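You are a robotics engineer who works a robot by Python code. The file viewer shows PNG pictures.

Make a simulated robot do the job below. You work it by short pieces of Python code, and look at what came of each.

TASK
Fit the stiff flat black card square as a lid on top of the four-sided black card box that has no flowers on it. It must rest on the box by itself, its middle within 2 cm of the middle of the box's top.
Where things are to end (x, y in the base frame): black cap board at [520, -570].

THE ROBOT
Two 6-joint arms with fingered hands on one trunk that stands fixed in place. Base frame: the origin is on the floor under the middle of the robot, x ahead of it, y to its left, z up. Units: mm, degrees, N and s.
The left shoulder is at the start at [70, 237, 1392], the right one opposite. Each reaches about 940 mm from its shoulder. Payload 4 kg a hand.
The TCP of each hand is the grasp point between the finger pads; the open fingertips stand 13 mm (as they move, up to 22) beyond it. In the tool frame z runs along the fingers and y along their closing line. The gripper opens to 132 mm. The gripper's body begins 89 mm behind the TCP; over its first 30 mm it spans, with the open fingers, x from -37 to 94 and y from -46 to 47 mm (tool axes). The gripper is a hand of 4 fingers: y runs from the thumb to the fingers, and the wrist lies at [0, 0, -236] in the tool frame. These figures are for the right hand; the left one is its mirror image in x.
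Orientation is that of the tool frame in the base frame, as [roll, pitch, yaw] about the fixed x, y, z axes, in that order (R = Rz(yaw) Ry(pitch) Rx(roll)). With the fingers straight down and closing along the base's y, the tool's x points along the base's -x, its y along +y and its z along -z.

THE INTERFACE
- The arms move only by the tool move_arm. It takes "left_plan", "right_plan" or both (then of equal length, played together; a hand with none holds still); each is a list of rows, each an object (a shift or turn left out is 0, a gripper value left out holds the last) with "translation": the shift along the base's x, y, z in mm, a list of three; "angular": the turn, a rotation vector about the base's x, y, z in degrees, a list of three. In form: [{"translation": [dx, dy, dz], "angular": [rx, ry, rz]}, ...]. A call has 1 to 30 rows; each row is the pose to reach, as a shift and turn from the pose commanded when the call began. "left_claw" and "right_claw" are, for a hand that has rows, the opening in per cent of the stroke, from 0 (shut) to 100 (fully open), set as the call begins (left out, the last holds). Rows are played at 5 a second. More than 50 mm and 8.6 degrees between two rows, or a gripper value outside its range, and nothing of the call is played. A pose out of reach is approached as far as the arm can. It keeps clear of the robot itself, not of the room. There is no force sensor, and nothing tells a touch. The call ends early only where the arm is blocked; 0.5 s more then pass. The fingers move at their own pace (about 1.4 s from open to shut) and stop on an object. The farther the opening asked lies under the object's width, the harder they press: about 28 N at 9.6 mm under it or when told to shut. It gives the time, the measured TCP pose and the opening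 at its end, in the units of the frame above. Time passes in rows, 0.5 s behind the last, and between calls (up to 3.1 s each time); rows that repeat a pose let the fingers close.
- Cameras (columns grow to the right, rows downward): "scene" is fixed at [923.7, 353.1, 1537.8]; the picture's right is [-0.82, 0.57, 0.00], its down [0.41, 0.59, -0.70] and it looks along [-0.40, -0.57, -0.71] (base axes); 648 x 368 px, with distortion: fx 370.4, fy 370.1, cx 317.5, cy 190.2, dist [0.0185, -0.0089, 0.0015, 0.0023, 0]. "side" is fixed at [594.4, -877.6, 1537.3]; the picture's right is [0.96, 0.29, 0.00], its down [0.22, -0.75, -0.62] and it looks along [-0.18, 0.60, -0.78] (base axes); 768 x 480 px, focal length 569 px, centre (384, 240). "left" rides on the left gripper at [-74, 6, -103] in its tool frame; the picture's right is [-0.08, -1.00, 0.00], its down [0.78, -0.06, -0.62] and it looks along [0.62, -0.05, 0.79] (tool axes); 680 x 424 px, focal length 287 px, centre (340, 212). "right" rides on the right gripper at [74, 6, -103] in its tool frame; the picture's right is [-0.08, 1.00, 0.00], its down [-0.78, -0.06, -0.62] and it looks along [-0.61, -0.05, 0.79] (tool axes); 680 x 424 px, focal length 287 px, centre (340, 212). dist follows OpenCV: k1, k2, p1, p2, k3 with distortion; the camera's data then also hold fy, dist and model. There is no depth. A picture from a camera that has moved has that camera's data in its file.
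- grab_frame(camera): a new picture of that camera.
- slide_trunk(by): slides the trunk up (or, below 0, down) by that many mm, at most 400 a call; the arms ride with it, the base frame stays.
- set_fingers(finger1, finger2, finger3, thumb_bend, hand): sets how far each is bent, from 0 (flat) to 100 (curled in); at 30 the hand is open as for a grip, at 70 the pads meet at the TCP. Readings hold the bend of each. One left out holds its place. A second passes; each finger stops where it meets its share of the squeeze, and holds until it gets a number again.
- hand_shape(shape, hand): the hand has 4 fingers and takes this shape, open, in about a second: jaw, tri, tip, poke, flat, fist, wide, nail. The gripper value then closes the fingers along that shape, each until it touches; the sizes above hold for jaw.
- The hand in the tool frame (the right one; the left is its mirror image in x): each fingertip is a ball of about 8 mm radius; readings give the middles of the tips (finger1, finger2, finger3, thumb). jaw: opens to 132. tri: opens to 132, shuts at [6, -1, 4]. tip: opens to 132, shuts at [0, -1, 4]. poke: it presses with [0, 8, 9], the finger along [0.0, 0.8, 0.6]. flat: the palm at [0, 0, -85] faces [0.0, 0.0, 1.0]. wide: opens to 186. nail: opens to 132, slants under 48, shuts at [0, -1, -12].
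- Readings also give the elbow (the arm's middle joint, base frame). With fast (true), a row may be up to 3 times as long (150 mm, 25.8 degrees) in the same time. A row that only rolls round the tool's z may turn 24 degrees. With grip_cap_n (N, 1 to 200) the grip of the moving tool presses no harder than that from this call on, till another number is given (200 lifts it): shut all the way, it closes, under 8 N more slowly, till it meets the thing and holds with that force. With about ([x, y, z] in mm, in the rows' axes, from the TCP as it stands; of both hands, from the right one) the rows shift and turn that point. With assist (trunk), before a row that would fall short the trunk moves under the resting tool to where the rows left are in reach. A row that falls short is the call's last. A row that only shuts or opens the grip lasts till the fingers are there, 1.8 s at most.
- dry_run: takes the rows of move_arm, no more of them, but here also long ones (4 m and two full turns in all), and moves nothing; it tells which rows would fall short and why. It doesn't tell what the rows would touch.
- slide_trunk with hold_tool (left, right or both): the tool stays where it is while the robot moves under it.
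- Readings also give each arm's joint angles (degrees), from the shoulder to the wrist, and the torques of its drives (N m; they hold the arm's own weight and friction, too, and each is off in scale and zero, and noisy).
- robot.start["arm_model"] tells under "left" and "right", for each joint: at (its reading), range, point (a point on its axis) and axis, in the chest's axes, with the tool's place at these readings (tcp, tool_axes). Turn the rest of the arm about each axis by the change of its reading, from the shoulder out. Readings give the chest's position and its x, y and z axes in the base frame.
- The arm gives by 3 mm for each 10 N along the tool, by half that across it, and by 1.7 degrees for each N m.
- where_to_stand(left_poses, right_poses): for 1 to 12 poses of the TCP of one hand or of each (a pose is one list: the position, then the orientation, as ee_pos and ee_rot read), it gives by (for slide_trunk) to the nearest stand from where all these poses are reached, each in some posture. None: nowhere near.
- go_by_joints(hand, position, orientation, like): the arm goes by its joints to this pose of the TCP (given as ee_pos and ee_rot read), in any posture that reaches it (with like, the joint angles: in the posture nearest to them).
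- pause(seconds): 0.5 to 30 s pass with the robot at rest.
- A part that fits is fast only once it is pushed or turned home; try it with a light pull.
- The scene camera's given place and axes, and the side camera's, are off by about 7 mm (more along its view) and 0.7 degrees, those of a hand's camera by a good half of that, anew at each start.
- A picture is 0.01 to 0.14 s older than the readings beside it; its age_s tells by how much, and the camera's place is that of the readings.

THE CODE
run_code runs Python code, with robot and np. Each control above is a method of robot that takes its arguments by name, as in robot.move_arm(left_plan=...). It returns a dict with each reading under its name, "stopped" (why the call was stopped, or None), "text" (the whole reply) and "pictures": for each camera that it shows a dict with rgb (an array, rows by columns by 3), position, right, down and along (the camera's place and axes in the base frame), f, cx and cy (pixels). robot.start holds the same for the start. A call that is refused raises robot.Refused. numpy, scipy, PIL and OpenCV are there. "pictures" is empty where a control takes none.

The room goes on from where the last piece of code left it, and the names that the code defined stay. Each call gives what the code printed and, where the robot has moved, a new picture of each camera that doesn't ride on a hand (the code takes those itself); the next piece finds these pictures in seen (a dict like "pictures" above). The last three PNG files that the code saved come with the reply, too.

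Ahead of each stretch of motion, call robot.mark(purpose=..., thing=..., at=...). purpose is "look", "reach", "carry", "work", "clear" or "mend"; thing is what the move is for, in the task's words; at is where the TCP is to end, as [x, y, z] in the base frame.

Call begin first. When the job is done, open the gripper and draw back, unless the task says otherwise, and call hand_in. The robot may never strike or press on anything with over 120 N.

Request:
begin()

```text
The code runs in /workdir/runs/start0.
time_s: 0.0
left_ee_pos: [698.5, 237.7, 987.7]
left_ee_rot: [179.9, 0.0, 179.9]
left_finger_gap: 131.6
left_shape: jaw
left_bend: [30.0, 30.0, 30.0, 30.0]
left_fingertips: [[-23.8, 74.3, 5.1], [0.7, 74.0, 5.2], [22.6, 74.0, 6.0], [-0.1, -76.3, 4.4]]
left_joint angles: [48.4, 0.0, 0.0, 54.6, 0.0, -103.0, 90.0]
left_joint torques: [24.72, 0.92, -0.38, 6.51, -0.37, -0.16, 0.28]
left_elbow: [361.7, 234.5, 1178.8]
right_ee_pos: [399.7, -500.6, 984.2]
right_ee_rot: [180.0, 0.0, -180.0]
right_finger_gap: 132.0
right_shape: jaw
right_bend: [30.0, 30.0, 30.0, 30.0]
right_fingertips: [[22.5, 73.4, 4.9], [0.4, 74.4, 5.0], [-22.8, 73.9, 4.9], [-0.4, -75.5, 3.8]]
right_joint angles: [-15.8, 74.0, 0.0, 109.5, -110.3, 80.3, 109.0]
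right_joint torques: [6.77, 14.52, 0.13, 2.26, -0.02, 0.25, -0.02]
right_elbow: [72.1, -582.6, 1289.2]
trunk travel left (down, up): [-875.0, 65.0]
chest position: [0.6, 0.1, 1391.5]
chest axes: [[1.0, -0.0002, -0.0003], [0.0002, 1.0, 0.0001], [0.0003, -0.0001, 1.0]]
at 0 s; pictures: scene, side
```

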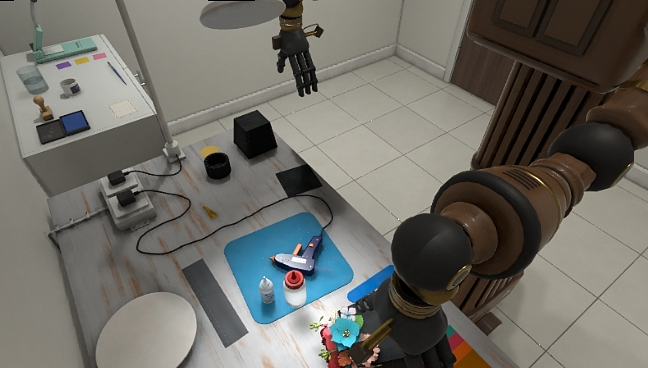

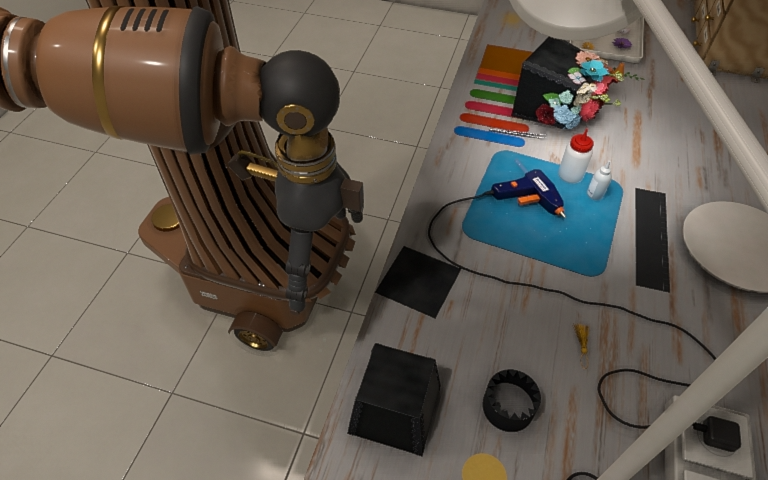

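```python
from PIL import Image
import cv2, json
print(robot.start.keys())
for k,v in robot.start['pictures'].items():
    print(k,{a:b for a,b in v.items() if a!='rgb'})
print(json.dumps(robot.start['arm_model'],default=str))
P=robot.start['pictures']
def crop(p,box,s,name,g=1.0):
    im=p['rgb'] if isinstance(p,dict) else p
    x0,y0,x1,y1=box
    c=im[y0:y1,x0:x1].astype(np.float32)/255
    c=(np.clip(c,0,1)**g*255).astype(np.uint8)
    c=cv2.resize(c,None,fx=s,fy=s,interpolation=cv2.INTER_CUBIC)
    Image.fromarray(c).save(name)
crop(P['side'],(320,220,560,480),4,'a.png',0.55)
crop(P['scene'],(190,90,350,220),6,'b.png',0.55)
```

```text
dict_keys(['stopped', 'text', 'time_s', 'left_ee_pos', 'left_ee_rot', 'left_finger_gap', 'left_shape', 'left_bend', 'left_fingertips', 'left_joint angles', 'left_joint torques', 'left_elbow', 'right_ee_pos', 'right_ee_rot', 'right_finger_gap', 'right_shape', 'right_bend', 'right_fingertips', 'right_joint angles', 'right_joint torques', 'right_elbow', 'trunk travel left (down, up)', 'chest position', 'chest axes', 'pictures', 'arm_model'])
scene {'position': array([ 923.7,  353.1, 1537.8]), 'right': array([-0.8215,  0.5702,  0.    ]), 'down': array([ 0.4073,  0.5869, -0.6997]), 'along': array([-0.399 , -0.5748, -0.7144]), 'f': 370.4, 'cx': 317.5, 'cy': 190.2, 'fy': 370.1, 'dist': array([ 0.0185, -0.0089,  0.0015,  0.0023,  0.    ]), 'model': 'radial', 'age_s': 0.085}
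right {'position': array([ 325.1, -494.3, 1088.3]), 'right': array([7.860e-02, 9.969e-01, 3.000e-04]), 'down': array([ 0.7856, -0.0622,  0.6156]), 'along': array([ 0.6137, -0.0482, -0.7881]), 'f': 287.1, 'cx': 340.0, 'cy': 212.0, 'age_s': 0.087}
left {'position': array([ 774.6,  243.1, 1091.4]), 'right': array([ 7.830e-02, -9.969e-01,  3.000e-04]), 'down': array([-0.7845, -0.0614,  0.6171]), 'along': array([-0.6151, -0.0485, -0.7869]), 'f': 287.1, 'cx': 340.0, 'cy': 212.0, 'age_s': 0.073}
side {'position': array([ 594.4, -877.6, 1537.3]), 'right': array([0.9576, 0.2881, 0.    ]), 'down': array([ 0.2249, -0.7476, -0.6249]), 'along': array([-0.1801,  0.5984, -0.7807]), 'f': 568.6, 'cx': 384.0, 'cy': 240.0, 'age_s': 0.069}
{"left": {"at": [48.39, 0.02, 0.0, 54.57, 0.02, -102.96, 90.01], "range": [[-66.0, 170.0], [-23.0, 147.0], [0.0, 0.0], [2.0, 144.0], [-164.0, 164.0], [-115.0, 115.0], [-172.0, 172.0]], "point": [[69.6, 163.9, 0.3], [69.6, 236.8, 0.3], [150.0, 236.8, -71.1], [358.4, 236.9, -214.3], [471.9, 236.9, -220.2], [698.3, 237.0, -168.0], [698.3, 237.0, -223.0]], "axis": [[0.0, -1.0, 0.0001], [0.6638, 0.0001, 0.7479], [0.0, 0.0, 0.0], [0.0002, -1.0, -0.0001], [-0.9745, -0.0002, -0.2245], [0.0001, -1.0, 0.0003], [-0.0003, 0.0003, 1.0]], "slides": [false, false, false, false, false, false, false], "tcp": [698.3, 236.9, -404.4], "tool_axes": [[-1.0, -0.0004, -0.0003], [-0.0004, 1.0, -0.0003], [0.0003, -0.0003, -1.0]]}, "right": {"at": [-15.77, 73.98, 0.0, 109.51, -110.25, 80.35, 109.01], "range": [[-66.0, 170.0], [-23.0, 147.0], [0.0, 0.0], [2.0, 144.0], [-164.0, 164.0], [-115.0, 115.0], [-172.0, 172.0]], "point": [[69.6, -163.7, 0.3], [69.6, -236.6, 0.3], [61.5, -340.0, -28.3], [72.8, -581.1, -103.4], [182.5, -574.4, -132.3], [399.1, -499.8, -171.2], [399.1, -499.8, -226.2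]], "axis": [[0.0, -1.0, 0.0001], [-0.9624, 0.0, 0.2715], [0.0, 0.0, 0.0], [0.2609, -0.276, 0.9251], [0.9322, 0.3209, -0.1672], [-0.3256, 0.9455, -0.0003], [0.0005, -0.0001, -1.0]], "slides": [false, false, false, false, false, false, false], "tcp": [399.2, -499.8, -407.5], "tool_axes": [[-1.0, 0.0003, -0.0005], [0.0003, 1.0, -0.0001], [0.0005, -0.0001, -1.0]]}}
at 0 s; pictures: a.png, b.png
```

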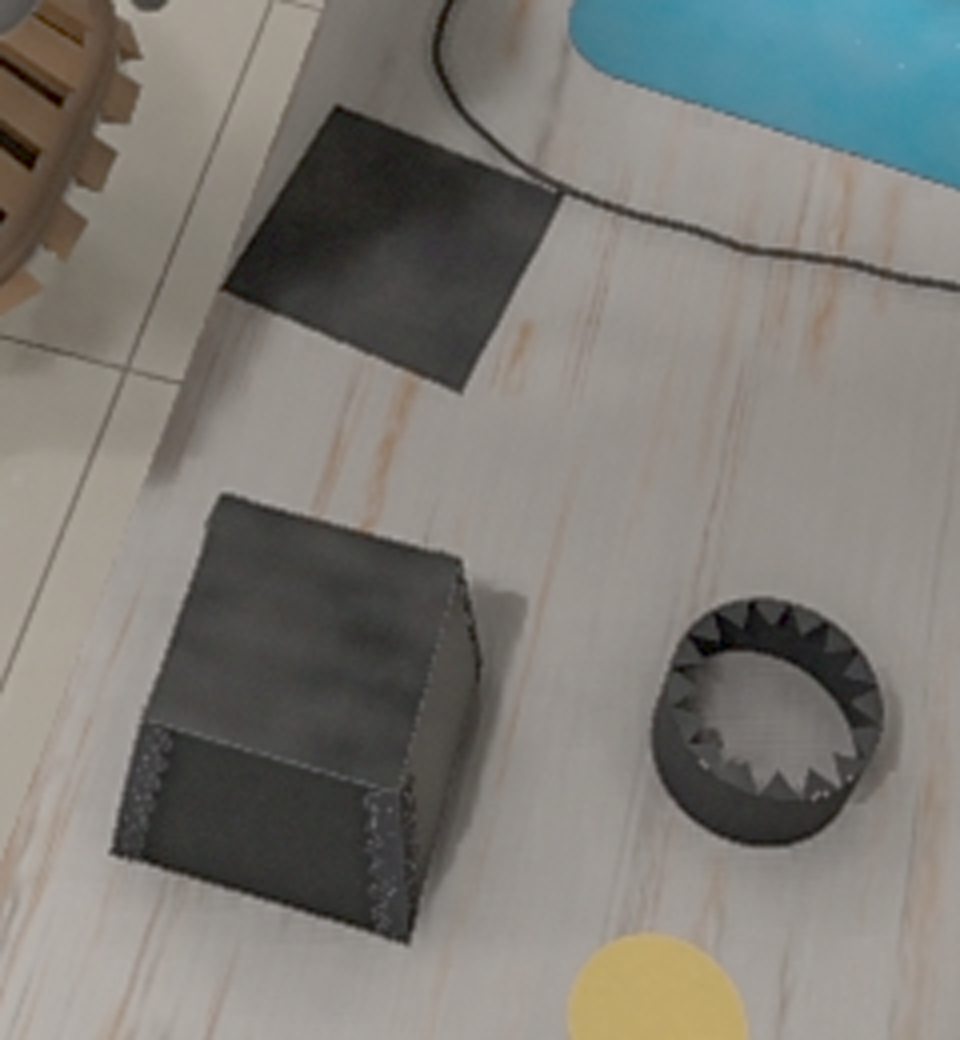

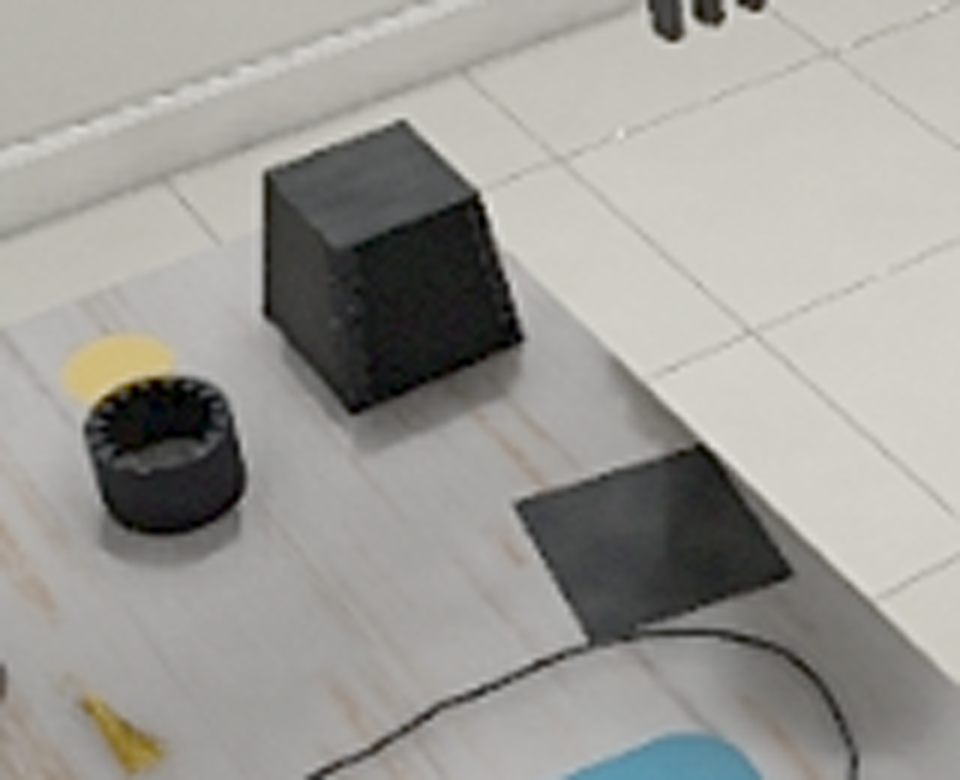

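```python
def ray(p,u,v):
    if 'dist' in p and p.get('dist') is not None:
        K=np.array([[p['f'],0,p['cx']],[0,p.get('fy',p['f']),p['cy']],[0,0,1.]])
        x,y=cv2.undistortPoints(np.array([[[u,v]]],float),K,np.array(p['dist'],float))[0,0]
    else:
        x,y=(u-p['cx'])/p['f'],(v-p['cy'])/p['f']
    d=np.array(p['along'])+x*np.array(p['right'])+y*np.array(p['down'])
    return np.array(p['position'],float),d/np.linalg.norm(d)
def proj(p,X):
    X=np.atleast_2d(np.array(X,float))-np.array(p['position'])
    c=np.stack([X@np.array(p['right']),X@np.array(p['down']),X@np.array(p['along'])],1)
    if 'dist' in p and p.get('dist') is not None:
        K=np.array([[p['f'],0,p['cx']],[0,p.get('fy',p['f']),p['cy']],[0,0,1.]])
        return cv2.projectPoints(c,np.zeros(3),np.zeros(3),K,np.array(p['dist'],float))[0][:,0]
    return np.stack([p['cx']+p['f']*c[:,0]/c[:,2],p['cy']+p['f']*c[:,1]/c[:,2]],1)
def tri(*rs):
    A=np.zeros((3,3));b=np.zeros(3)
    for o,d in rs:
        M=np.eye(3)-np.outer(d,d);A+=M;b+=M@o
    X=np.linalg.solve(A,b)
    return X,[float(np.linalg.norm(np.cross(X-o,d))) for o,d in rs]
def onz(p,u,v,z):
    o,d=ray(p,u,v);return o+d*(z-o[2])/d[2]
np.set_printoptions(precision=1,suppress=True)
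sa=lambda x,y:(320+(x+.5)/4-.5,220+(y+.5)/4-.5)
sb=lambda x,y:(190+(x+.5)/6-.5,90+(y+.5)/6-.5)
pts={'sq_near_left':((337,104),(794,574)),'sq_far_left':((563,192),(592,647)),'sq_far_right':((462,394),(514,503)),'sq_near_right':((222,289),(706,444)),
'top_nl':((222,493),(478,193)),'top_fl':((461,559),(339,249)),'top_fr':((403,790),(265,174)),'top_nr':((146,722),(404,119)),
'bot_fr':((410,943),(265,316)),'bot_fl':((482,665),(354,414))}
for k,(a,b) in pts.items():
    print(k,*tri(ray(P['side'],*sa(*a)),ray(P['scene'],*sb(*b))))
crop(P['right'],(0,0,680,424),2,'a.png',0.6)
crop(P['left'],(0,0,680,424),2,'b.png',0.6)
```

```text
sq_near_left [ 457.6 -284.9  757.1] [6.606526110447396, 6.606526110447266]
sq_far_left [ 563.6 -301.2  754.3] [8.719679813268966, 8.71967981326887]
sq_far_right [ 544.9 -410.1  755.9] [7.66359051485308, 7.663590514853166]
sq_near_right [ 439.  -391.3  757.3] [7.206919529162784, 7.206919529162939]
top_nl [ 485.6 -531.4  856. ] [9.047443596037619, 9.047443596037427]
top_fl [ 567.6 -530.4  854. ] [8.918480894339869, 8.918480894339988]
top_fr [ 569.3 -611.6  854.4] [9.409425808397518, 9.409425808397616]
top_nr [ 485.9 -614.3  856.3] [8.143085159437897, 8.143085159437726]
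bot_fr [ 580.4 -623.5  756.1] [9.898933382008629, 9.898933382008568]
bot_fl [ 579.6 -519.2  756.3] [8.622099092009547, 8.622099092009822]
at 0 s; pictures: a.png, b.png
```

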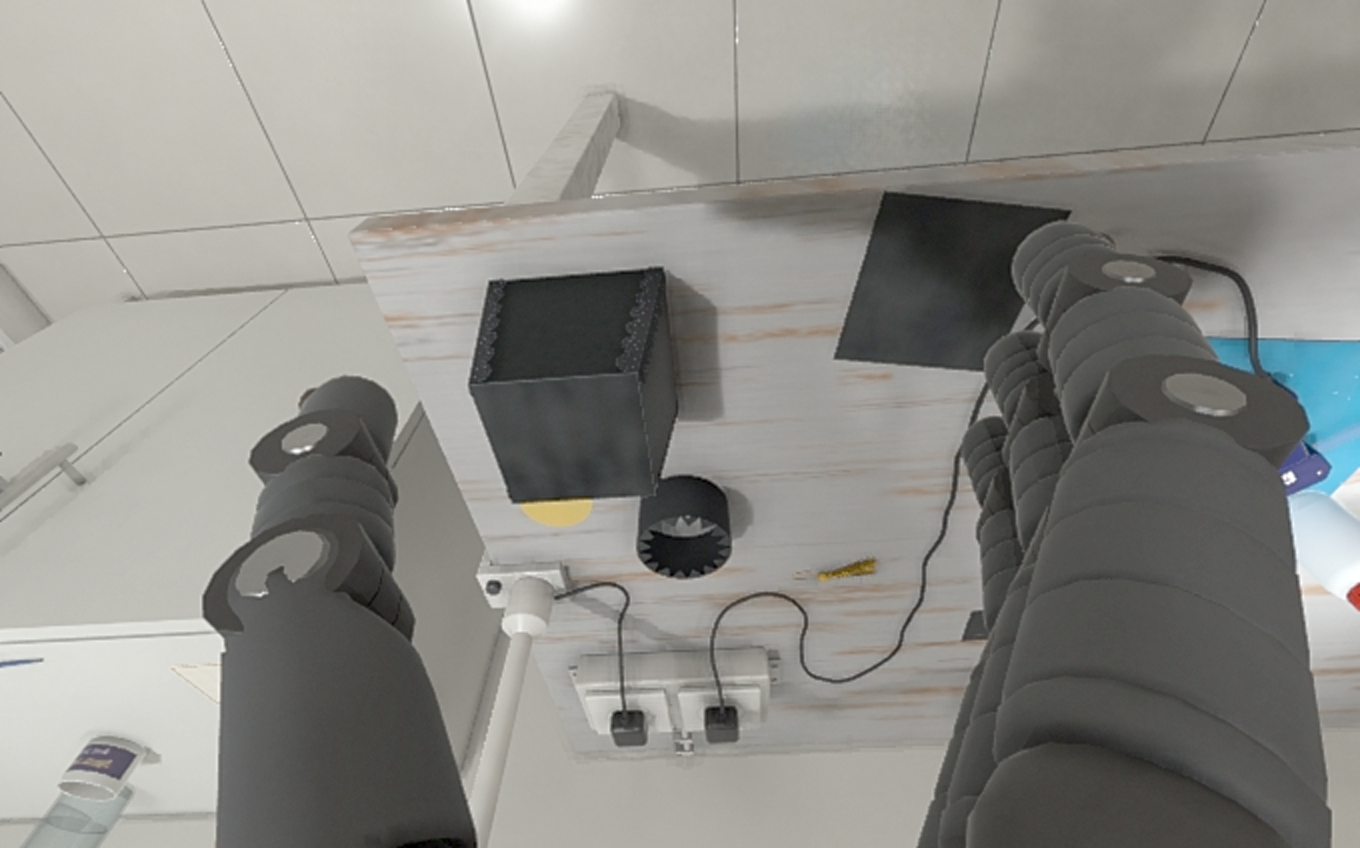

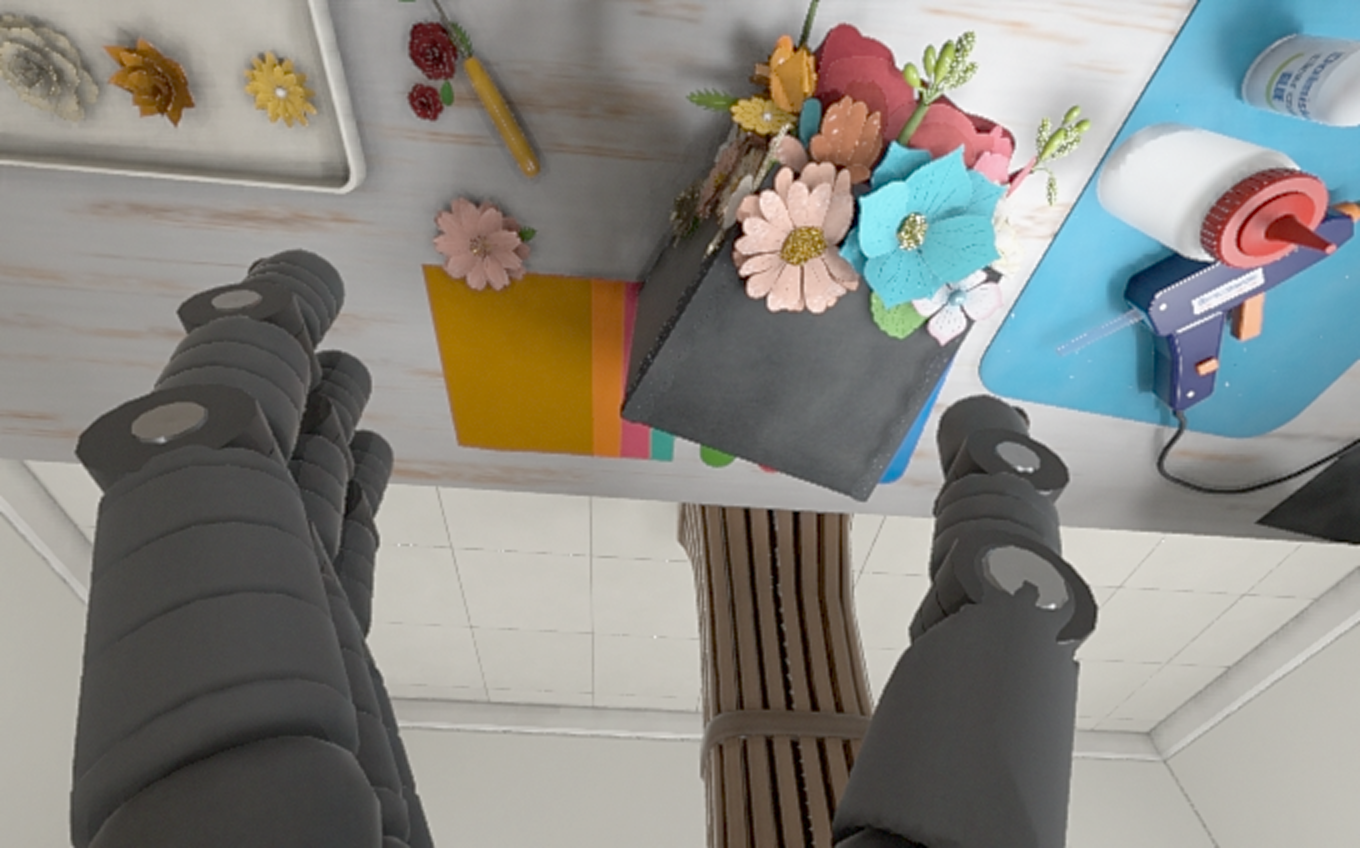

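```python
def grab(cam,n=4):
    ps=[robot.grab_frame(camera=cam)['pictures'][cam] for _ in range(n)]
    p=dict(ps[-1]); p['rgb']=np.mean([q['rgb'].astype(np.float32) for q in ps],0).round().astype(np.uint8)
    return p
r=robot.grab_frame(camera='right'); print(r['text'])
A={c:grab(c) for c in ['scene','side','right','left']}
for c in A: print(c,A[c]['position'],A[c]['along']*100)
crop(A['right'],(160,60,560,300),4,'a.png',0.6)
crop(A['side'],(200,40,400,340),4,'b.png',0.6)
crop(A['scene'],(255,0,345,110),8,'c.png',0.6)
```

```text
taken
scene [ 923.7  353.1 1537.8] [-39.9 -57.5 -71.4]
side [ 594.4 -877.6 1537.3] [-18.   59.8 -78.1]
right [ 325.1 -494.3 1088.3] [ 61.4  -4.8 -78.8]
left [ 774.6  243.1 1091.4] [-61.5  -4.9 -78.7]
at 0 s; pictures: a.png, b.png, c.png
```

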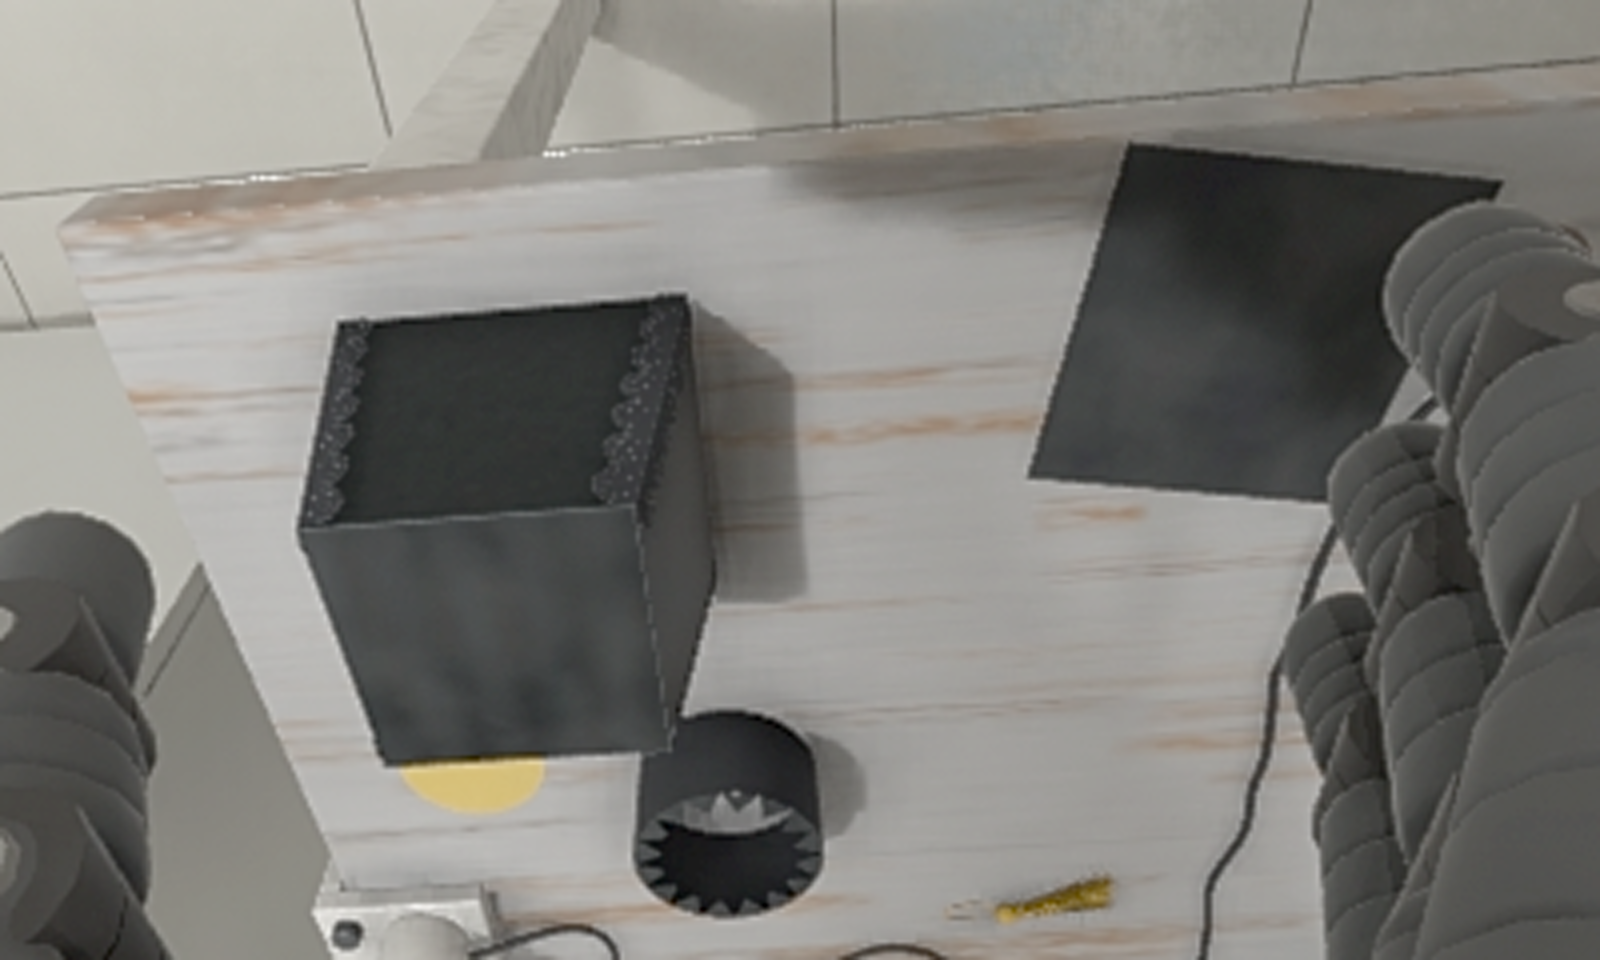

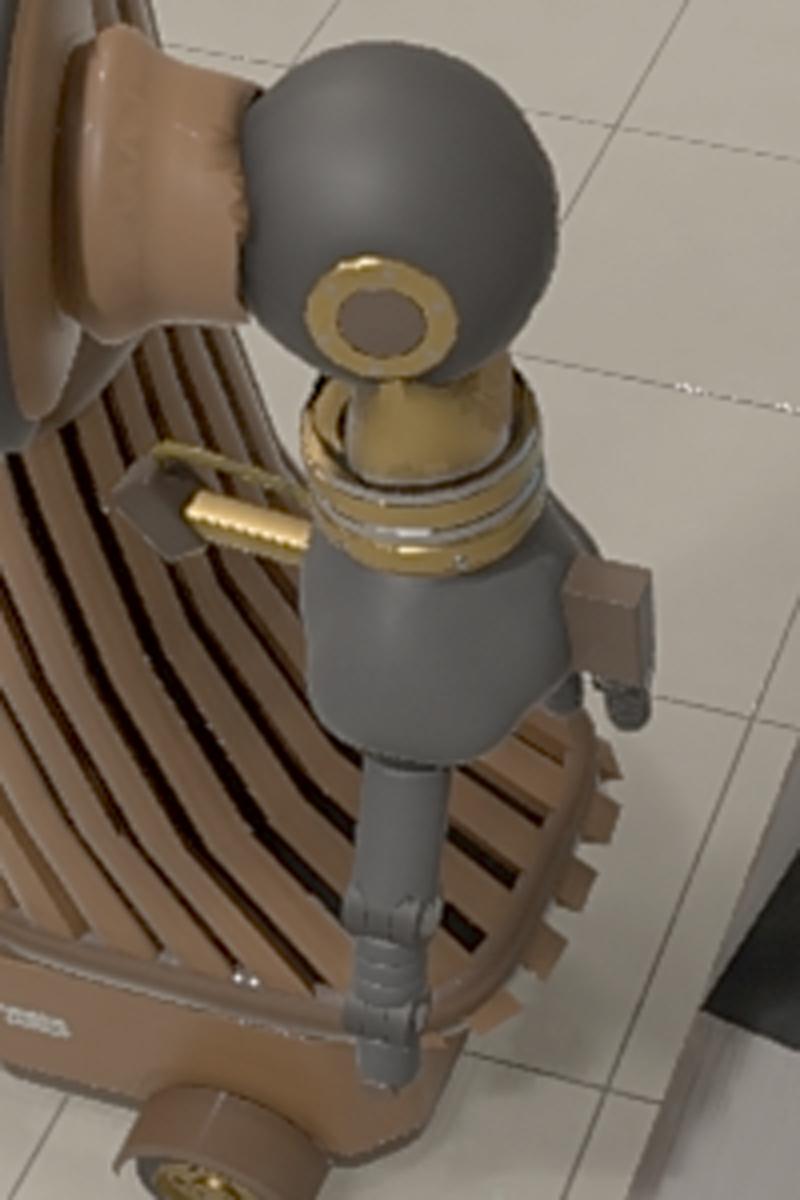

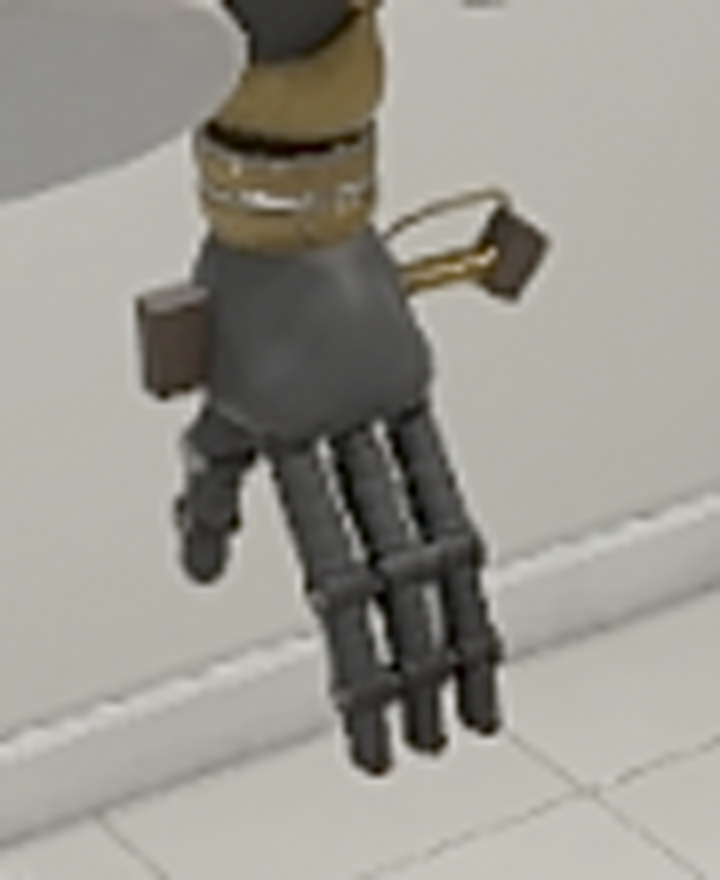

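```python
from scipy.spatial.transform import Rotation as Rot
from scipy.optimize import least_squares
def Rm(rpy): return Rot.from_euler('xyz',rpy,degrees=True).as_matrix()
S=robot.start
cr=lambda x0,y0,s:(lambda x,y:(x0+(x+.5)/s-.5,y0+(y+.5)/s-.5))
ra=cr(160,60,4); sb2=cr(200,40,4); sc2=cr(255,0,8); rr=cr(0,0,2)
R0=Rm(S['right_ee_rot']);p0=np.array(S['right_ee_pos'])
tipsT=np.array([[23,74,5],[0,74,5],[-23,74,5],[0,-76,4.]])
tips=p0+tipsT@R0.T
obs=[]
for k,(a,b) in pts.items():
    obs+= [('side',k,sa(*a),.5),('scene',k,sb(*b),.5)]
for k,a in {'sq_near_right':(1129,143),'sq_near_left':(1504,181),'sq_far_right':(1028,477),'top_nl':(636,505),'top_nr':(300,529),'top_fr':(384,767),'top_fl':(671,750),'bot_nl':(688,294),'bot_nr':(337,323),'bot_fl':(716,585)}.items():
    obs.append(('right',k,ra(*a),.5))
obs+=[('scene','bot_nl',sb(524,340),.5),('side','bot_nr',sa(111,853),.5),('left','sq_near_left',rr(1256,522),.7)]
obs+=[('scene','t0',sc2(481,716),.7),('scene','t1',sc2(427,735),.7),('scene','t2',sc2(373,756),.7),('scene','t3',sc2(204,565),.7),
('side','t3',sb2(388,1064),1),('side','t2',sb2(627,708),1),('side','t1',sb2(562,692),1),('right','t3',rr(348,423),3),('right','t0',rr(1062,270),3),
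('side','wr',sb2(400,200),1.5)]
def sq(c,yaw,w,z,pre,names):
    a=np.radians(yaw);ex=np.array([np.cos(a),np.sin(a),0]);ey=np.array([-np.sin(a),np.cos(a),0]);c=np.array([c[0],c[1],z])
    return {pre+n:c+sx*w/2*ex+sy*w/2*ey for n,(sx,sy) in zip(names,[(-1,1),(1,1),(1,-1),(-1,-1)])}
def model(x):
    M={}
    M.update(sq(x[1:3],x[3],x[4],x[0]+1,'sq_',['near_left','far_left','far_right','near_right']))
    M.update(sq(x[5:7],x[7],x[8],x[0]+x[10],'top_',['nl','fl','fr','nr']))
    M.update(sq(x[5:7],x[7],x[9],x[0],'bot_',['nl','fl','fr','nr']))
    for i in range(4): M['t%d'%i]=tips[i]
    M['wr']=p0+R0@[0,0,-236]
    return M
def adj(p,e):
    q=dict(p);Rr=Rot.from_rotvec(e[3:],degrees=True).as_matrix()
    q['position']=np.array(p['position'])+e[:3]
    for k in('right','down','along'): q[k]=Rr@np.array(p[k])
    return q
cams=['scene','side','right','left'];sig={'scene':(6,.5),'side':(6,.5),'right':(3,.3),'left':(3,.3)}
def res(x):
    M=model(x);out=[]
    C={c:adj(A[c],x[11+6*i:17+6*i]) for i,c in enumerate(cams)}
    for c,k,uv,s in obs: out+=list((proj(C[c],M[k])[0]-uv)/s)
    for i,c in enumerate(cams):
        e=x[11+6*i:17+6*i];out+=list(e[:3]/sig[c][0])+list(e[3:]/sig[c][1])
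    return np.array(out)
x0=np.r_[755,500,-347,-10,108,527,-572,0,82,104,100,np.zeros(24)]
so=least_squares(res,x0);x=so.x
sd=np.sqrt(np.diag(np.linalg.inv(so.jac.T@so.jac)))
np.set_printoptions(precision=2,suppress=True)
print(x[:11],sd[:11],x[11:].reshape(4,6),sep='\n')
for o,r_ in zip(obs,so.fun[:2*len(obs)].reshape(-1,2)): print(o[0],o[1],r_*o[3])
C={c:adj(A[c],x[11+6*i:17+6*i]) for i,c in enumerate(cams)}
for k,v in model(x).items(): print(k,v)
for uv in [(60,232),(400,200),(770,167),(1129,135),(1590,97)]: print('edge',onz(C['right'],*ra(*uv),x[0]))
for uv in [(100,197),(836,127),(1590,60)]:
    o,d=ray(C['right'],*ra(*uv)); print('lower edge z',[(o+d*(xx-o[0])/d[0])[2].round(1) for xx in (425,430,435)])
```

```text
[ 750.23  494.36 -343.67  -10.01  109.21  519.27 -569.48    0.03   83.46
  107.42   96.98]
[1.39 0.97 1.06 0.28 0.55 0.88 0.89 0.25 0.44 0.55 0.72]
[[-5.13 -4.27 -2.25  0.33  0.22 -0.52]
 [ 1.35 -7.   -2.42  0.28 -0.06  0.09]
 [ 2.53 -1.62 -5.12  0.28  0.02 -0.03]
 [ 2.28 -0.52 -1.39  0.1  -0.21  0.24]]
side sq_near_left [-0.78 -0.12]
scene sq_near_left [0.19 0.21]
side sq_far_left [0.52 0.66]
scene sq_far_left [ 0.02 -0.77]
side sq_far_right [ 0.07 -0.48]
scene sq_far_right [-0.3  -0.08]
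side sq_near_right [-0.66 -0.11]
scene sq_near_right [-0.07 -0.13]
side top_nl [0.36 0.13]
scene top_nl [0.52 0.39]
side top_fl [ 0.53 -0.12]
scene top_fl [0.06 0.18]
side top_fr [-0.75  0.67]
scene top_fr [ 0.15 -0.29]
side top_nr [-0.27 -0.94]
scene top_nr [0.04 0.47]
side bot_fr [0.17 0.64]
scene bot_fr [-0.22 -0.52]
side bot_fl [ 0.31 -0.9 ]
scene bot_fl [-0.08  0.22]
right sq_near_right [0.35 0.22]
right sq_near_left [-0.17  0.04]
right sq_far_right [0.24 0.39]
right top_nl [-0.32  0.19]
right top_nr [-0.38  0.12]
right top_fr [ 0.52 -0.01]
right top_fl [ 0.05 -0.1 ]
right bot_nl [-0.39  0.44]
right bot_nr [0.35 0.03]
right bot_fl [-0.07 -1.28]
scene bot_nl [0.25 0.48]
side bot_nr [0.08 0.4 ]
left sq_near_left [ 0.07 -0.24]
scene t0 [-0.37  0.01]
scene t1 [-0.28  0.07]
scene t2 [-0.31 -0.08]
scene t3 [ 0.04 -0.34]
side t3 [ 0.33 -0.4 ]
side t2 [ 1.16 -0.44]
side t1 [ 0.72 -0.3 ]
right t3 [-1.23 -2.37]
right t0 [ 0.06 -1.59]
side wr [-1.53  2.99]
sq_near_left [ 450.08 -280.41  751.23]
sq_far_left [ 557.63 -299.39  751.23]
sq_far_right [ 538.65 -406.94  751.23]
sq_near_right [ 431.1  -387.96  751.23]
top_nl [ 477.52 -527.77  847.2 ]
top_fl [ 560.98 -527.73  847.2 ]
top_fr [ 561.02 -611.19  847.2 ]
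top_nr [ 477.56 -611.23  847.2 ]
bot_nl [ 465.53 -515.8   750.23]
bot_fl [ 572.95 -515.74  750.23]
bot_fr [ 573.01 -623.16  750.23]
bot_nr [ 465.59 -623.22  750.23]
t0 [ 376.7 -426.6  979.2]
t1 [ 399.7 -426.6  979.2]
t2 [ 422.7 -426.6  979.2]
t3 [ 399.7 -576.6  980.2]
wr [ 399.7 -500.6 1220.2]
edge [ 431.33 -696.04  750.23]
edge [ 430.23 -594.98  750.23]
edge [ 429.57 -488.53  750.23]
edge [ 428.95 -388.37  750.23]
edge [ 429.01 -263.74  750.23]
lower edge z [np.float64(741.3), np.float64(723.8), np.float64(706.2)]
lower edge z [np.float64(733.1), np.float64(715.2), np.float64(697.2)]
lower edge z [np.float64(729.6), np.float64(711.5), np.float64(693.3)]
at 0 s; pictures: none, as the robot has not moved
```

```python
def Rt(th,yaw,roll=0):
    t=np.radians(th)
    B=np.array([[0,1,0],[np.sin(t),0,np.cos(t)],[np.cos(t),0,-np.sin(t)]]).T
    return Rot.from_euler('z',yaw,degrees=True).as_matrix()@Rot.from_euler('x',roll,degrees=True).as_matrix()@B
def rpy(R): return Rot.from_matrix(R).as_euler('xyz',degrees=True)
cmd=[p0.copy(),R0.copy()]
def rows(poses,c=None):
    c=c or cmd
    return [{'translation':(np.array(p)-c[0]).tolist(),'angular':Rot.from_matrix(R@c[1].T).as_rotvec(degrees=True).tolist()} for p,R in poses]
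def slerp(Ra,Rb,s): return Rot.from_rotvec(s*Rot.from_matrix(Rb@Ra.T).as_rotvec()).as_matrix()@Ra
def tcp_for(tipw,R,tipt=(0,74,5)): return np.array(tipw,float)-R@np.array(tipt,float)
Rd=Rt(45,-10)
pre=tcp_for([486,-342,780],Rd); dn=tcp_for([486,-342,757],Rd); en=dn+[-40,0,0]
Rp=Rt(0,-10); pin=np.array([404,-335,752.]); Rb=Rt(0,0); ab=np.array([465,-569.5,875.]);pl=np.array([464,-569.5,849.])
way=[(pre,Rd),(dn,Rd),(en,Rd),(pin,Rp),(pin+[-10,0,120],Rp),(ab,Rb),(pl,Rb),(pl+[-80,0,20],Rb)]
for p,R in way: print(p,rpy(R))
print(robot.dry_run(right_plan=rows(way))['text'])
print(robot.where_to_stand(right_poses=[list(p)+list(rpy(R)) for p,R in way])['text'])
```

```text
[ 430.99 -332.3   731.21] [135.   0.  80.]
[ 430.99 -332.3   708.21] [135.   0.  80.]
[ 390.99 -332.3   708.21] [135.   0.  80.]
[ 404. -335.  752.] [90.  0. 80.]
[ 394. -335.  872.] [90.  0. 80.]
[ 465.  -569.5  875. ] [90.  0. 90.]
[ 464.  -569.5  849. ] [90.  0. 90.]
[ 384.  -569.5  869. ] [90.  0. 90.]
right hand would fall short: row 1, 2, 3, 4, 6, 7, 8 (row 1: joint 6 at its end (1 is at the shoulder); short by 69.0 mm and 24.0 degrees; another posture of the arm reaches the last pose; with assist the robot looks for a place from which the rows are in reach)
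right fingertips at the last pose, as now bent (base frame): [[389.0, -546.0, 943.0], [389.0, -569.0, 943.0], [389.0, -592.0, 943.0], [388.0, -569.0, 794.0]]
by: -100.0
at 0 s; pictures: scene, side
```

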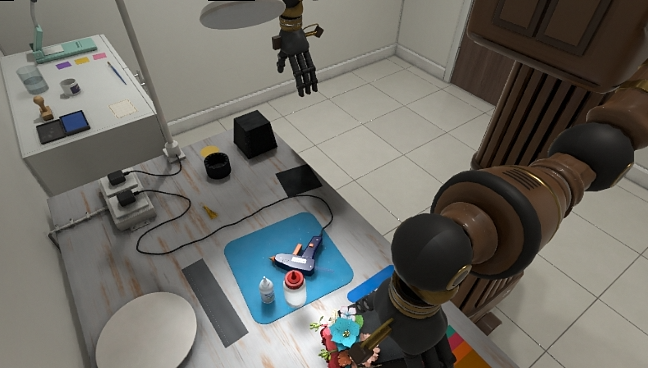

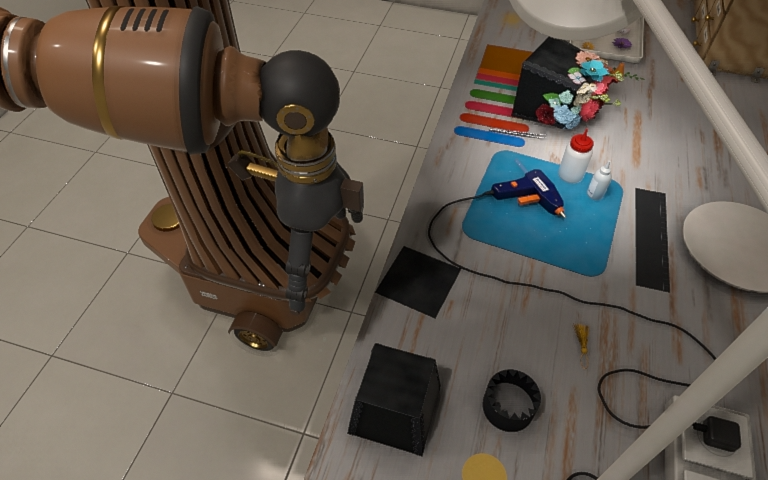

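```python
AM=S['arm_model']['right']
def fk(q,cz=1391.5,am=AM,full=False):
    R=np.eye(3);t=np.zeros(3);P_=[]
    for i in range(7):
        a=np.array(am['axis'][i]);pt=np.array(am['point'][i])
        P_.append(R@pt+t+[.6,.1,cz])
        if np.linalg.norm(a)<.5: continue
        Ri=Rot.from_rotvec(a/np.linalg.norm(a)*(q[i]-am['at'][i]),degrees=True).as_matrix()
        t=R@(pt-Ri@pt)+t;R=R@Ri
    p=R@np.array(am['tcp'])+t+[.6,.1,cz];Ro=R@np.array(am['tool_axes']).T
    return (p,Ro,P_) if full else (p,Ro)
idx=[0,1,3,4,5,6]
def ik(p,R,q0,cz=1391.5,am=AM,lim=True):
    rg=np.array(am['range'])[idx]
    def f(v):
        q=np.zeros(7);q[idx]=v;a,b=fk(q,cz,am)
        return np.r_[a-p,4*Rot.from_matrix(b@R.T).as_rotvec(degrees=True)]
    v0=np.array(q0,float)[idx]
    s=least_squares(f,np.clip(v0,rg[:,0]+.01,rg[:,1]-.01),bounds=(rg[:,0],rg[:,1])) if lim else least_squares(f,v0)
    q=np.zeros(7);q[idx]=s.x
    return q,np.linalg.norm(s.fun)
print(fk(AM['at']))
rng=np.random.default_rng(0)
def allik(p,R,cz,n=14):
    out=[];rg=np.array(AM['range'])
    for _ in range(n):
        q,e=ik(p,R,rng.uniform(rg[:,0],rg[:,1]),cz)
        if e<1 and not any(np.abs(q-o).max()<2 for o in out): out.append(q)
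    return out
np.set_printoptions(precision=0,suppress=True,linewidth=160)
for cz in (1391.5,1291.5):
    print('cz',cz)
    for i in (0,2,3,4,6,7):
        p,R=way[i]
        print(i,[ (q,fk(q,cz,full=True)[2][3]) for q in allik(p,R,cz)])
```

```text
(array([ 399.8, -499.7,  984. ]), array([[-1.,  0.,  0.],
       [ 0.,  1., -0.],
       [-0., -0., -1.]]))
cz 1391.5
0 [(array([-23.,  10.,   0.,  91.,  -8., -24.,  23.]), array([ -39., -299., 1055.]))]
2 [(array([-27.,  10.,   0.,  89., -12., -19.,  28.]), array([ -61., -297., 1062.]))]
3 [(array([-18.,   6.,   0.,  55.,  15.,  53.,  -3.]), array([  -9., -272., 1043.]))]
4 [(array([-35.,   9.,   0.,  92.,  27.,  34., -15.]), array([-108., -291., 1084.])), (array([ -35.,    9.,    0.,   92., -153.,  -34.,  164.]), array([-108., -291., 1084.]))]
6 [(array([-14.,  34.,   0.,  52.,  10.,  50.,  27.]), array([  30., -438., 1096.]))]
7 [(array([-30.,  39.,   0.,  65.,  23.,  52.,  20.]), array([ -42., -461., 1134.])), (array([ -30.,   39.,    0.,   65., -157.,  -52., -160.]), array([ -42., -461., 1134.]))]
cz 1291.5
0 [(array([-29.,  15.,   0., 112.,  -4., -40.,  24.]), array([ -68., -328.,  972.]))]
2 [(array([-34.,  14.,   0., 111.,  -7., -34.,  27.]), array([ -97., -326.,  986.]))]
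3 [(array([ -32.,    8.,    0.,   87., -155.,  -36.,  167.]), array([ -90., -287.,  974.])), (array([-32.,   8.,   0.,  87.,  24.,  36., -13.]), array([ -90., -287.,  974.]))]
4 [(array([ -44.,   13.,    0.,  114., -130.,  -25.,  143.]), array([-148., -320., 1018.])), (array([-44.,  13.,   0., 114.,  50.,  25., -37.]), array([-148., -320., 1018.]))]
6 [(array([ -31.,   48.,    0.,   80., -142.,  -38., -168.]), array([ -26., -503., 1070.]))]
7 [(array([-50.,  57.,   0.,  89.,  56.,  50.,   1.]), array([ -58., -537., 1142.]))]
at 0 s; pictures: none, as the robot has not moved
```

```python
np.set_printoptions(precision=1,suppress=True,linewidth=160)
for n,uv,xx in [('f PIP',(1205,392),34),('f DIP',(1128,271),33),('t PIP',(281,561),11),('t DIP',(304,437),10)]:
    o,d=ray(C['right'],*rr(*uv));o=R0.T@(o-p0);d=R0.T@d
    print(n,o+d*(xx-o[0])/d[0])
Rd=Rt(10,-10)
app=np.array([385,-326,745.])
q0=np.array(S['right_joint angles'])
for q in allik(app,Rd,1391.5): print(q)
q1,e=ik(app,Rd,[-18,6,0,55,15,53,-3]);print(q1,e)
for s in np.linspace(0,1,11):
    p,R,J=fk(q0+(q1-q0)*s,full=True);print(round(s,1),p,R[:,2]*100,R[:,1]*100,'wrist',J[5])
print('cartesian')
q=q0
for s in np.linspace(0,1,11):
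    q,e=ik(p0+(app-p0)*s,slerp(R0,Rd,s),q,lim=False);print(round(s,1),q,round(e,1))
```

```text
f PIP [ 34.   56.3 -50.4]
f DIP [ 33.   67.7 -19.2]
t PIP [ 11.  -57.1 -46. ]
t DIP [ 10.  -70.4 -15.5]
[-25.5   5.5   0.   68.5  18.8  37.3  -8. ]
[ -25.5    5.5    0.    68.6 -161.2  -37.3  172. ]
[-25.5   5.5   0.   68.5  18.8  37.3  -8. ] 6.633979542705291e-13
0.0 [ 399.9 -500.   983.9] [   0.1   -0.1 -100. ] [  0.  100.   -0.1] wrist [ 399.6 -499.8 1220.2]
0.1 [ 388.5 -434.9  951. ] [ -0.7  32.2 -94.7] [-5.3 94.5 32.2] wrist [ 390.1 -511.  1174.7]
0.2 [ 387.9 -374.6  937.7] [  4.9  59.9 -79.9] [-9.  79.9 59.4] wrist [ 376.3 -516.3 1126.4]
0.3 [ 397.5 -327.5  937.9] [ 16.6  79.3 -58.6] [-12.8  60.7  78.4] wrist [ 358.4 -514.9 1076.4]
0.4 [ 414.3 -298.7  943.4] [ 32.8  87.8 -34.9] [-17.2  41.9  89.1] wrist [ 336.7 -506.1 1025.9]
0.5 [ 433.4 -289.3  945.4] [ 51.6  84.7 -13. ] [-21.4  27.4  93.8] wrist [ 311.5 -489.4  976.1]
0.6 [ 448.9 -296.1  936.3] [70.1 71.3  3.4] [-23.3  18.4  95.5] wrist [ 283.4 -464.5  928.4]
0.7 [ 455.3 -312.4  911.1] [85.6 50.3 11.4] [-20.9  13.7  96.8] wrist [ 253.  -431.3  884.2]
0.8 [ 448.  -329.1  868.5] [96.1 25.8 10. ] [-13.1  10.4  98.6] wrist [ 221.  -390.1  844.9]
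0.9 [ 424.6 -336.5  811.1] [100.    2.1  -0.3] [ 0.2  5.5 99.8] wrist [ 188.3 -341.3  811.7]
1.0 [ 385. -326.  745.] [ 97.  -17.1 -17.4] [17.1 -3.  98.5] wrist [ 155.8 -285.6  786. ]
cartesian
0.0 [ -15.9   74.3    0.   109.4 -110.    80.1  108.9] 0.0
0.1 [ -33.4   90.     0.   110.7 -100.7   50.8  121.1] 3.1
0.2 [ -40.4   90.     0.   111.2 -104.3   36.2  131.4] 8.8
0.3 [ -49.    90.     0.   112.2 -118.9   19.6  151.5] 5.5
0.4 [ -45.2   72.5    0.   111.9 -129.2   19.5  153.6] 0.0
0.5 [ -42.3   56.6    0.   109.5 -135.1   16.4  152.2] 0.0
0.6 [ -40.3   43.     0.   105.3 -135.4    9.8  146.9] 0.0
0.7 [-38.1  30.9   0.   99.3 -71.7   2.6  79.6] 0.0
0.8 [-35.1  20.7   0.   91.3   9.6  11.1  -3.1] 0.0
0.9 [-31.   12.3   0.   81.2  15.9  23.5  -8.5] 0.0
1.0 [-25.5   5.5   0.   68.5  18.8  37.3  -8. ] 0.0
at 0 s; pictures: none, as the robot has not moved
```

```python
app=np.array([385,-325,738.])
q1,e=ik(app,Rd,q1)
ss=np.linspace(0,1,17)
def qpath(a,s):
    q=q0+(q1-q0)*s
    d=np.zeros(7);d[idx]=a[:6]*np.sin(np.pi*s)+a[6:]*np.sin(2*np.pi*s)
    return q+d
def cost(a):
    Q=[qpath(a,s) for s in ss];F=[fk(q) for q in Q];o=[]
    for i in range(len(ss)-1):
        o+=list(F[i+1][0]-F[i][0])+list(2.5*Rot.from_matrix(F[i+1][1]@F[i][1].T).as_rotvec(degrees=True))+list(2.0*(Q[i+1]-Q[i]))
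    o+=[10*max(0,25-q[5]) for q in Q]+[3*max(0,f[0][0]-402) for f in F]
    return np.array(o)
aa=least_squares(cost,np.zeros(12)).x
def ease(n,k=0.25):
    v=np.minimum(1,np.minimum(np.arange(1,n+1),np.arange(n,0,-1))/max(1,(n*k)));return np.cumsum(v)/v.sum()
path=[fk(qpath(aa,s)) for s in ease(20,.15)];path[-1]=(app,Rd)
def chk(path,c=None):
    c=c or cmd;pv=c;m=[0,0]
    for p,R in path:
        m=[max(m[0],np.linalg.norm(p-pv[0])),max(m[1],np.degrees(Rot.from_matrix(R@pv[1].T).magnitude()))];pv=(p,R)
    return m
print(chk(path))
for s,(p,R) in zip(ease(20,.15),path): print(p,R[:,2]*100,qpath(aa,s))
later=[(np.array([464,-339,735.]),Rd),(np.array([464,-339,718.]),Rd),(np.array([424,-339,718.]),Rd),(pin,Rp),(pin+[10,-20,110],Rp),(ab,Rb),(pl,Rb),(pl+[-80,0,0],Rb)]
print(robot.dry_run(right_plan=rows(path+later))['text'])
```

```text
[np.float64(20.12785071450115), np.float64(7.879752894835046)]
[ 399.2 -496.6  976.8] [  0.2   4.1 -99.9] [ -16.3   73.6    0.   108.2 -108.3   78.7  107.6]
[ 398.5 -490.1  963.5] [  1.1  12.3 -99.2] [ -17.3   72.6    0.   105.7 -104.4   75.6  104.7]
[ 398.5 -481.3  945.4] [  3.9  23.8 -97.1] [-18.8  71.1   0.  102.  -98.5  70.9 100.2]
[ 399.3 -473.   928.8] [  8.5  34.3 -93.6] [-20.3  69.3   0.   98.4 -92.4  66.3  95.5]
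[ 400.6 -464.8  913.3] [ 14.6  43.5 -88.9] [-21.7  67.1   0.   95.  -86.2  61.9  90.4]
[ 401.7 -456.3  898.3] [ 22.1  51.2 -83. ] [-23.1  64.3   0.   91.9 -79.7  57.7  84.9]
[ 402.3 -447.4  883.7] [ 30.6  57.1 -76.2] [-24.5  61.1   0.   89.1 -73.1  53.8  79. ]
[ 402.  -438.2  869.3] [ 39.9  60.8 -68.6] [-25.7  57.3   0.   86.5 -66.1  50.2  72.6]
[ 400.9 -428.7  855.1] [ 49.6  62.1 -60.6] [-26.8  53.1   0.   84.2 -59.   47.   65.7]
[ 398.9 -418.9  841.3] [ 59.2  61.  -52.7] [-27.7  48.5   0.   82.1 -51.7  44.3  58.6]
[ 396.3 -409.1  827.9] [ 68.3  57.5 -45. ] [-28.4  43.6   0.   80.2 -44.2  41.9  51.2]
[ 393.6 -399.1  815.2] [ 76.6  52.  -37.9] [-28.8  38.5   0.   78.4 -36.5  40.1  43.7]
[ 391.2 -389.   803.3] [ 83.7  44.7 -31.6] [-28.9  33.5   0.   76.6 -28.8  38.8  36.1]
[ 389.4 -379.   792.3] [ 89.6  35.9 -26.2] [-28.8  28.4   0.   74.9 -21.   37.9  28.6]
[ 388.4 -369.   781.9] [ 94.   26.2 -21.8] [-28.3  23.5   0.   73.2 -13.2  37.4  21.2]
[ 388.1 -359.2  771.9] [ 97.   15.7 -18.5] [-27.6  18.8   0.   71.5  -5.4  37.3  13.9]
[ 387.8 -349.1  761.7] [ 98.5   4.8 -16.5] [-26.7  14.2   0.   69.8   2.4  37.6   6.7]
[ 387.1 -338.1  750.6] [ 98.5  -6.3 -16. ] [-25.6   9.7   0.   68.   10.2  38.   -0.3]
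[ 385.9 -329.7  742.4] [ 97.7 -13.6 -16.7] [-24.8   6.7   0.   66.8  15.4  38.3  -5. ]
[ 385. -325.  738.] [ 97.  -17.1 -17.4] [-24.4   5.2   0.   66.2  18.   38.5  -7.3]
every row is in reach
right fingertips at the last pose, as now bent (base frame): [[389.0, -546.0, 923.0], [389.0, -569.0, 923.0], [389.0, -592.0, 923.0], [388.0, -569.0, 774.0]]
at 0 s; pictures: scene, side
```

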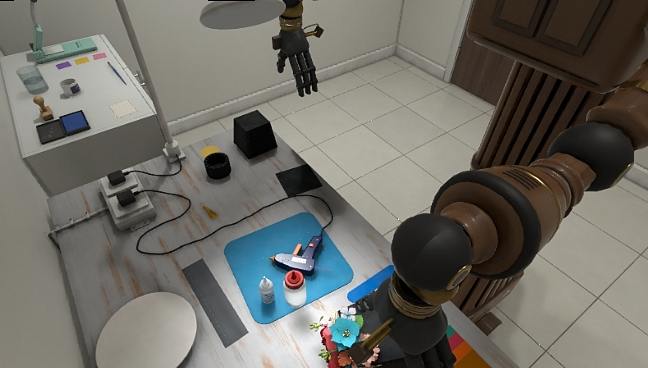

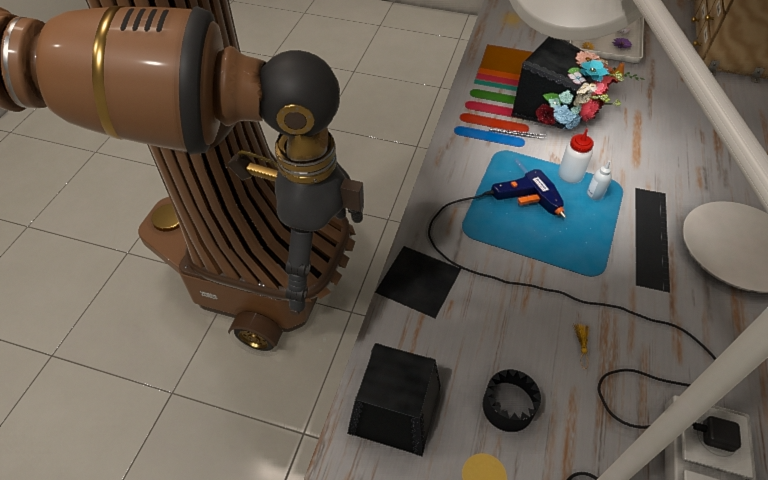

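```python
def go(path,**kw):
    global last
    r=robot.move_arm(right_plan=rows(path),**kw)
    cmd[0],cmd[1]=np.array(path[-1][0],float).copy(),path[-1][1].copy()
    last=r; show(r); return r
def state(r):
    p=np.array(r['right_ee_pos']);R=Rm(r['right_ee_rot']);return p,R,p+np.array(r['right_fingertips'])@R.T
def show(r):
    p,R,T=state(r)
    print('stopped',r['stopped'],'t',r['time_s'],'pos',p,'err',p-cmd[0],'rot err',Rot.from_matrix(R@cmd[1].T).as_rotvec(degrees=True).round(2).tolist())
    for k in ('right_finger_gap','right_bend','right_fingertips','right_joint angles','right_joint torques','chest position'): print(k,r[k])
    print('tips',T)
robot.mark(purpose='reach',thing='black card square',at=app.tolist())
r1=go(path,right_claw=50)
B1=grab('right');crop(B1,(0,0,680,424),2,'a.png',0.6)
```

```text
stopped None t 4.4 pos [ 383.9 -324.7  739. ] err [-1.1  0.3  1. ] rot err [0.06, -0.21, 0.1]
right_finger_gap 65.0
right_bend [50.0, 50.0, 50.0, 50.0]
right_fingertips [[22.6, 41.2, 4.8], [-0.4, 41.3, 4.4], [-23.5, 40.9, 5.0], [0.5, -42.3, 3.9]]
right_joint angles [-24.6, 5.2, 0.0, 66.4, 17.7, 38.7, -7.1]
right_joint torques [-1.2, 1.8, -0.31, 5.91, -0.07, 1.16, 0.02]
chest position [0.5, 0.4, 1391.6]
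tips [[ 399.3 -304.5  778.8]
 [ 395.  -327.1  778.9]
 [ 391.6 -350.   778.4]
 [ 380.7 -323.6  696.7]]
at 4 s; pictures: scene, side, a.png
```

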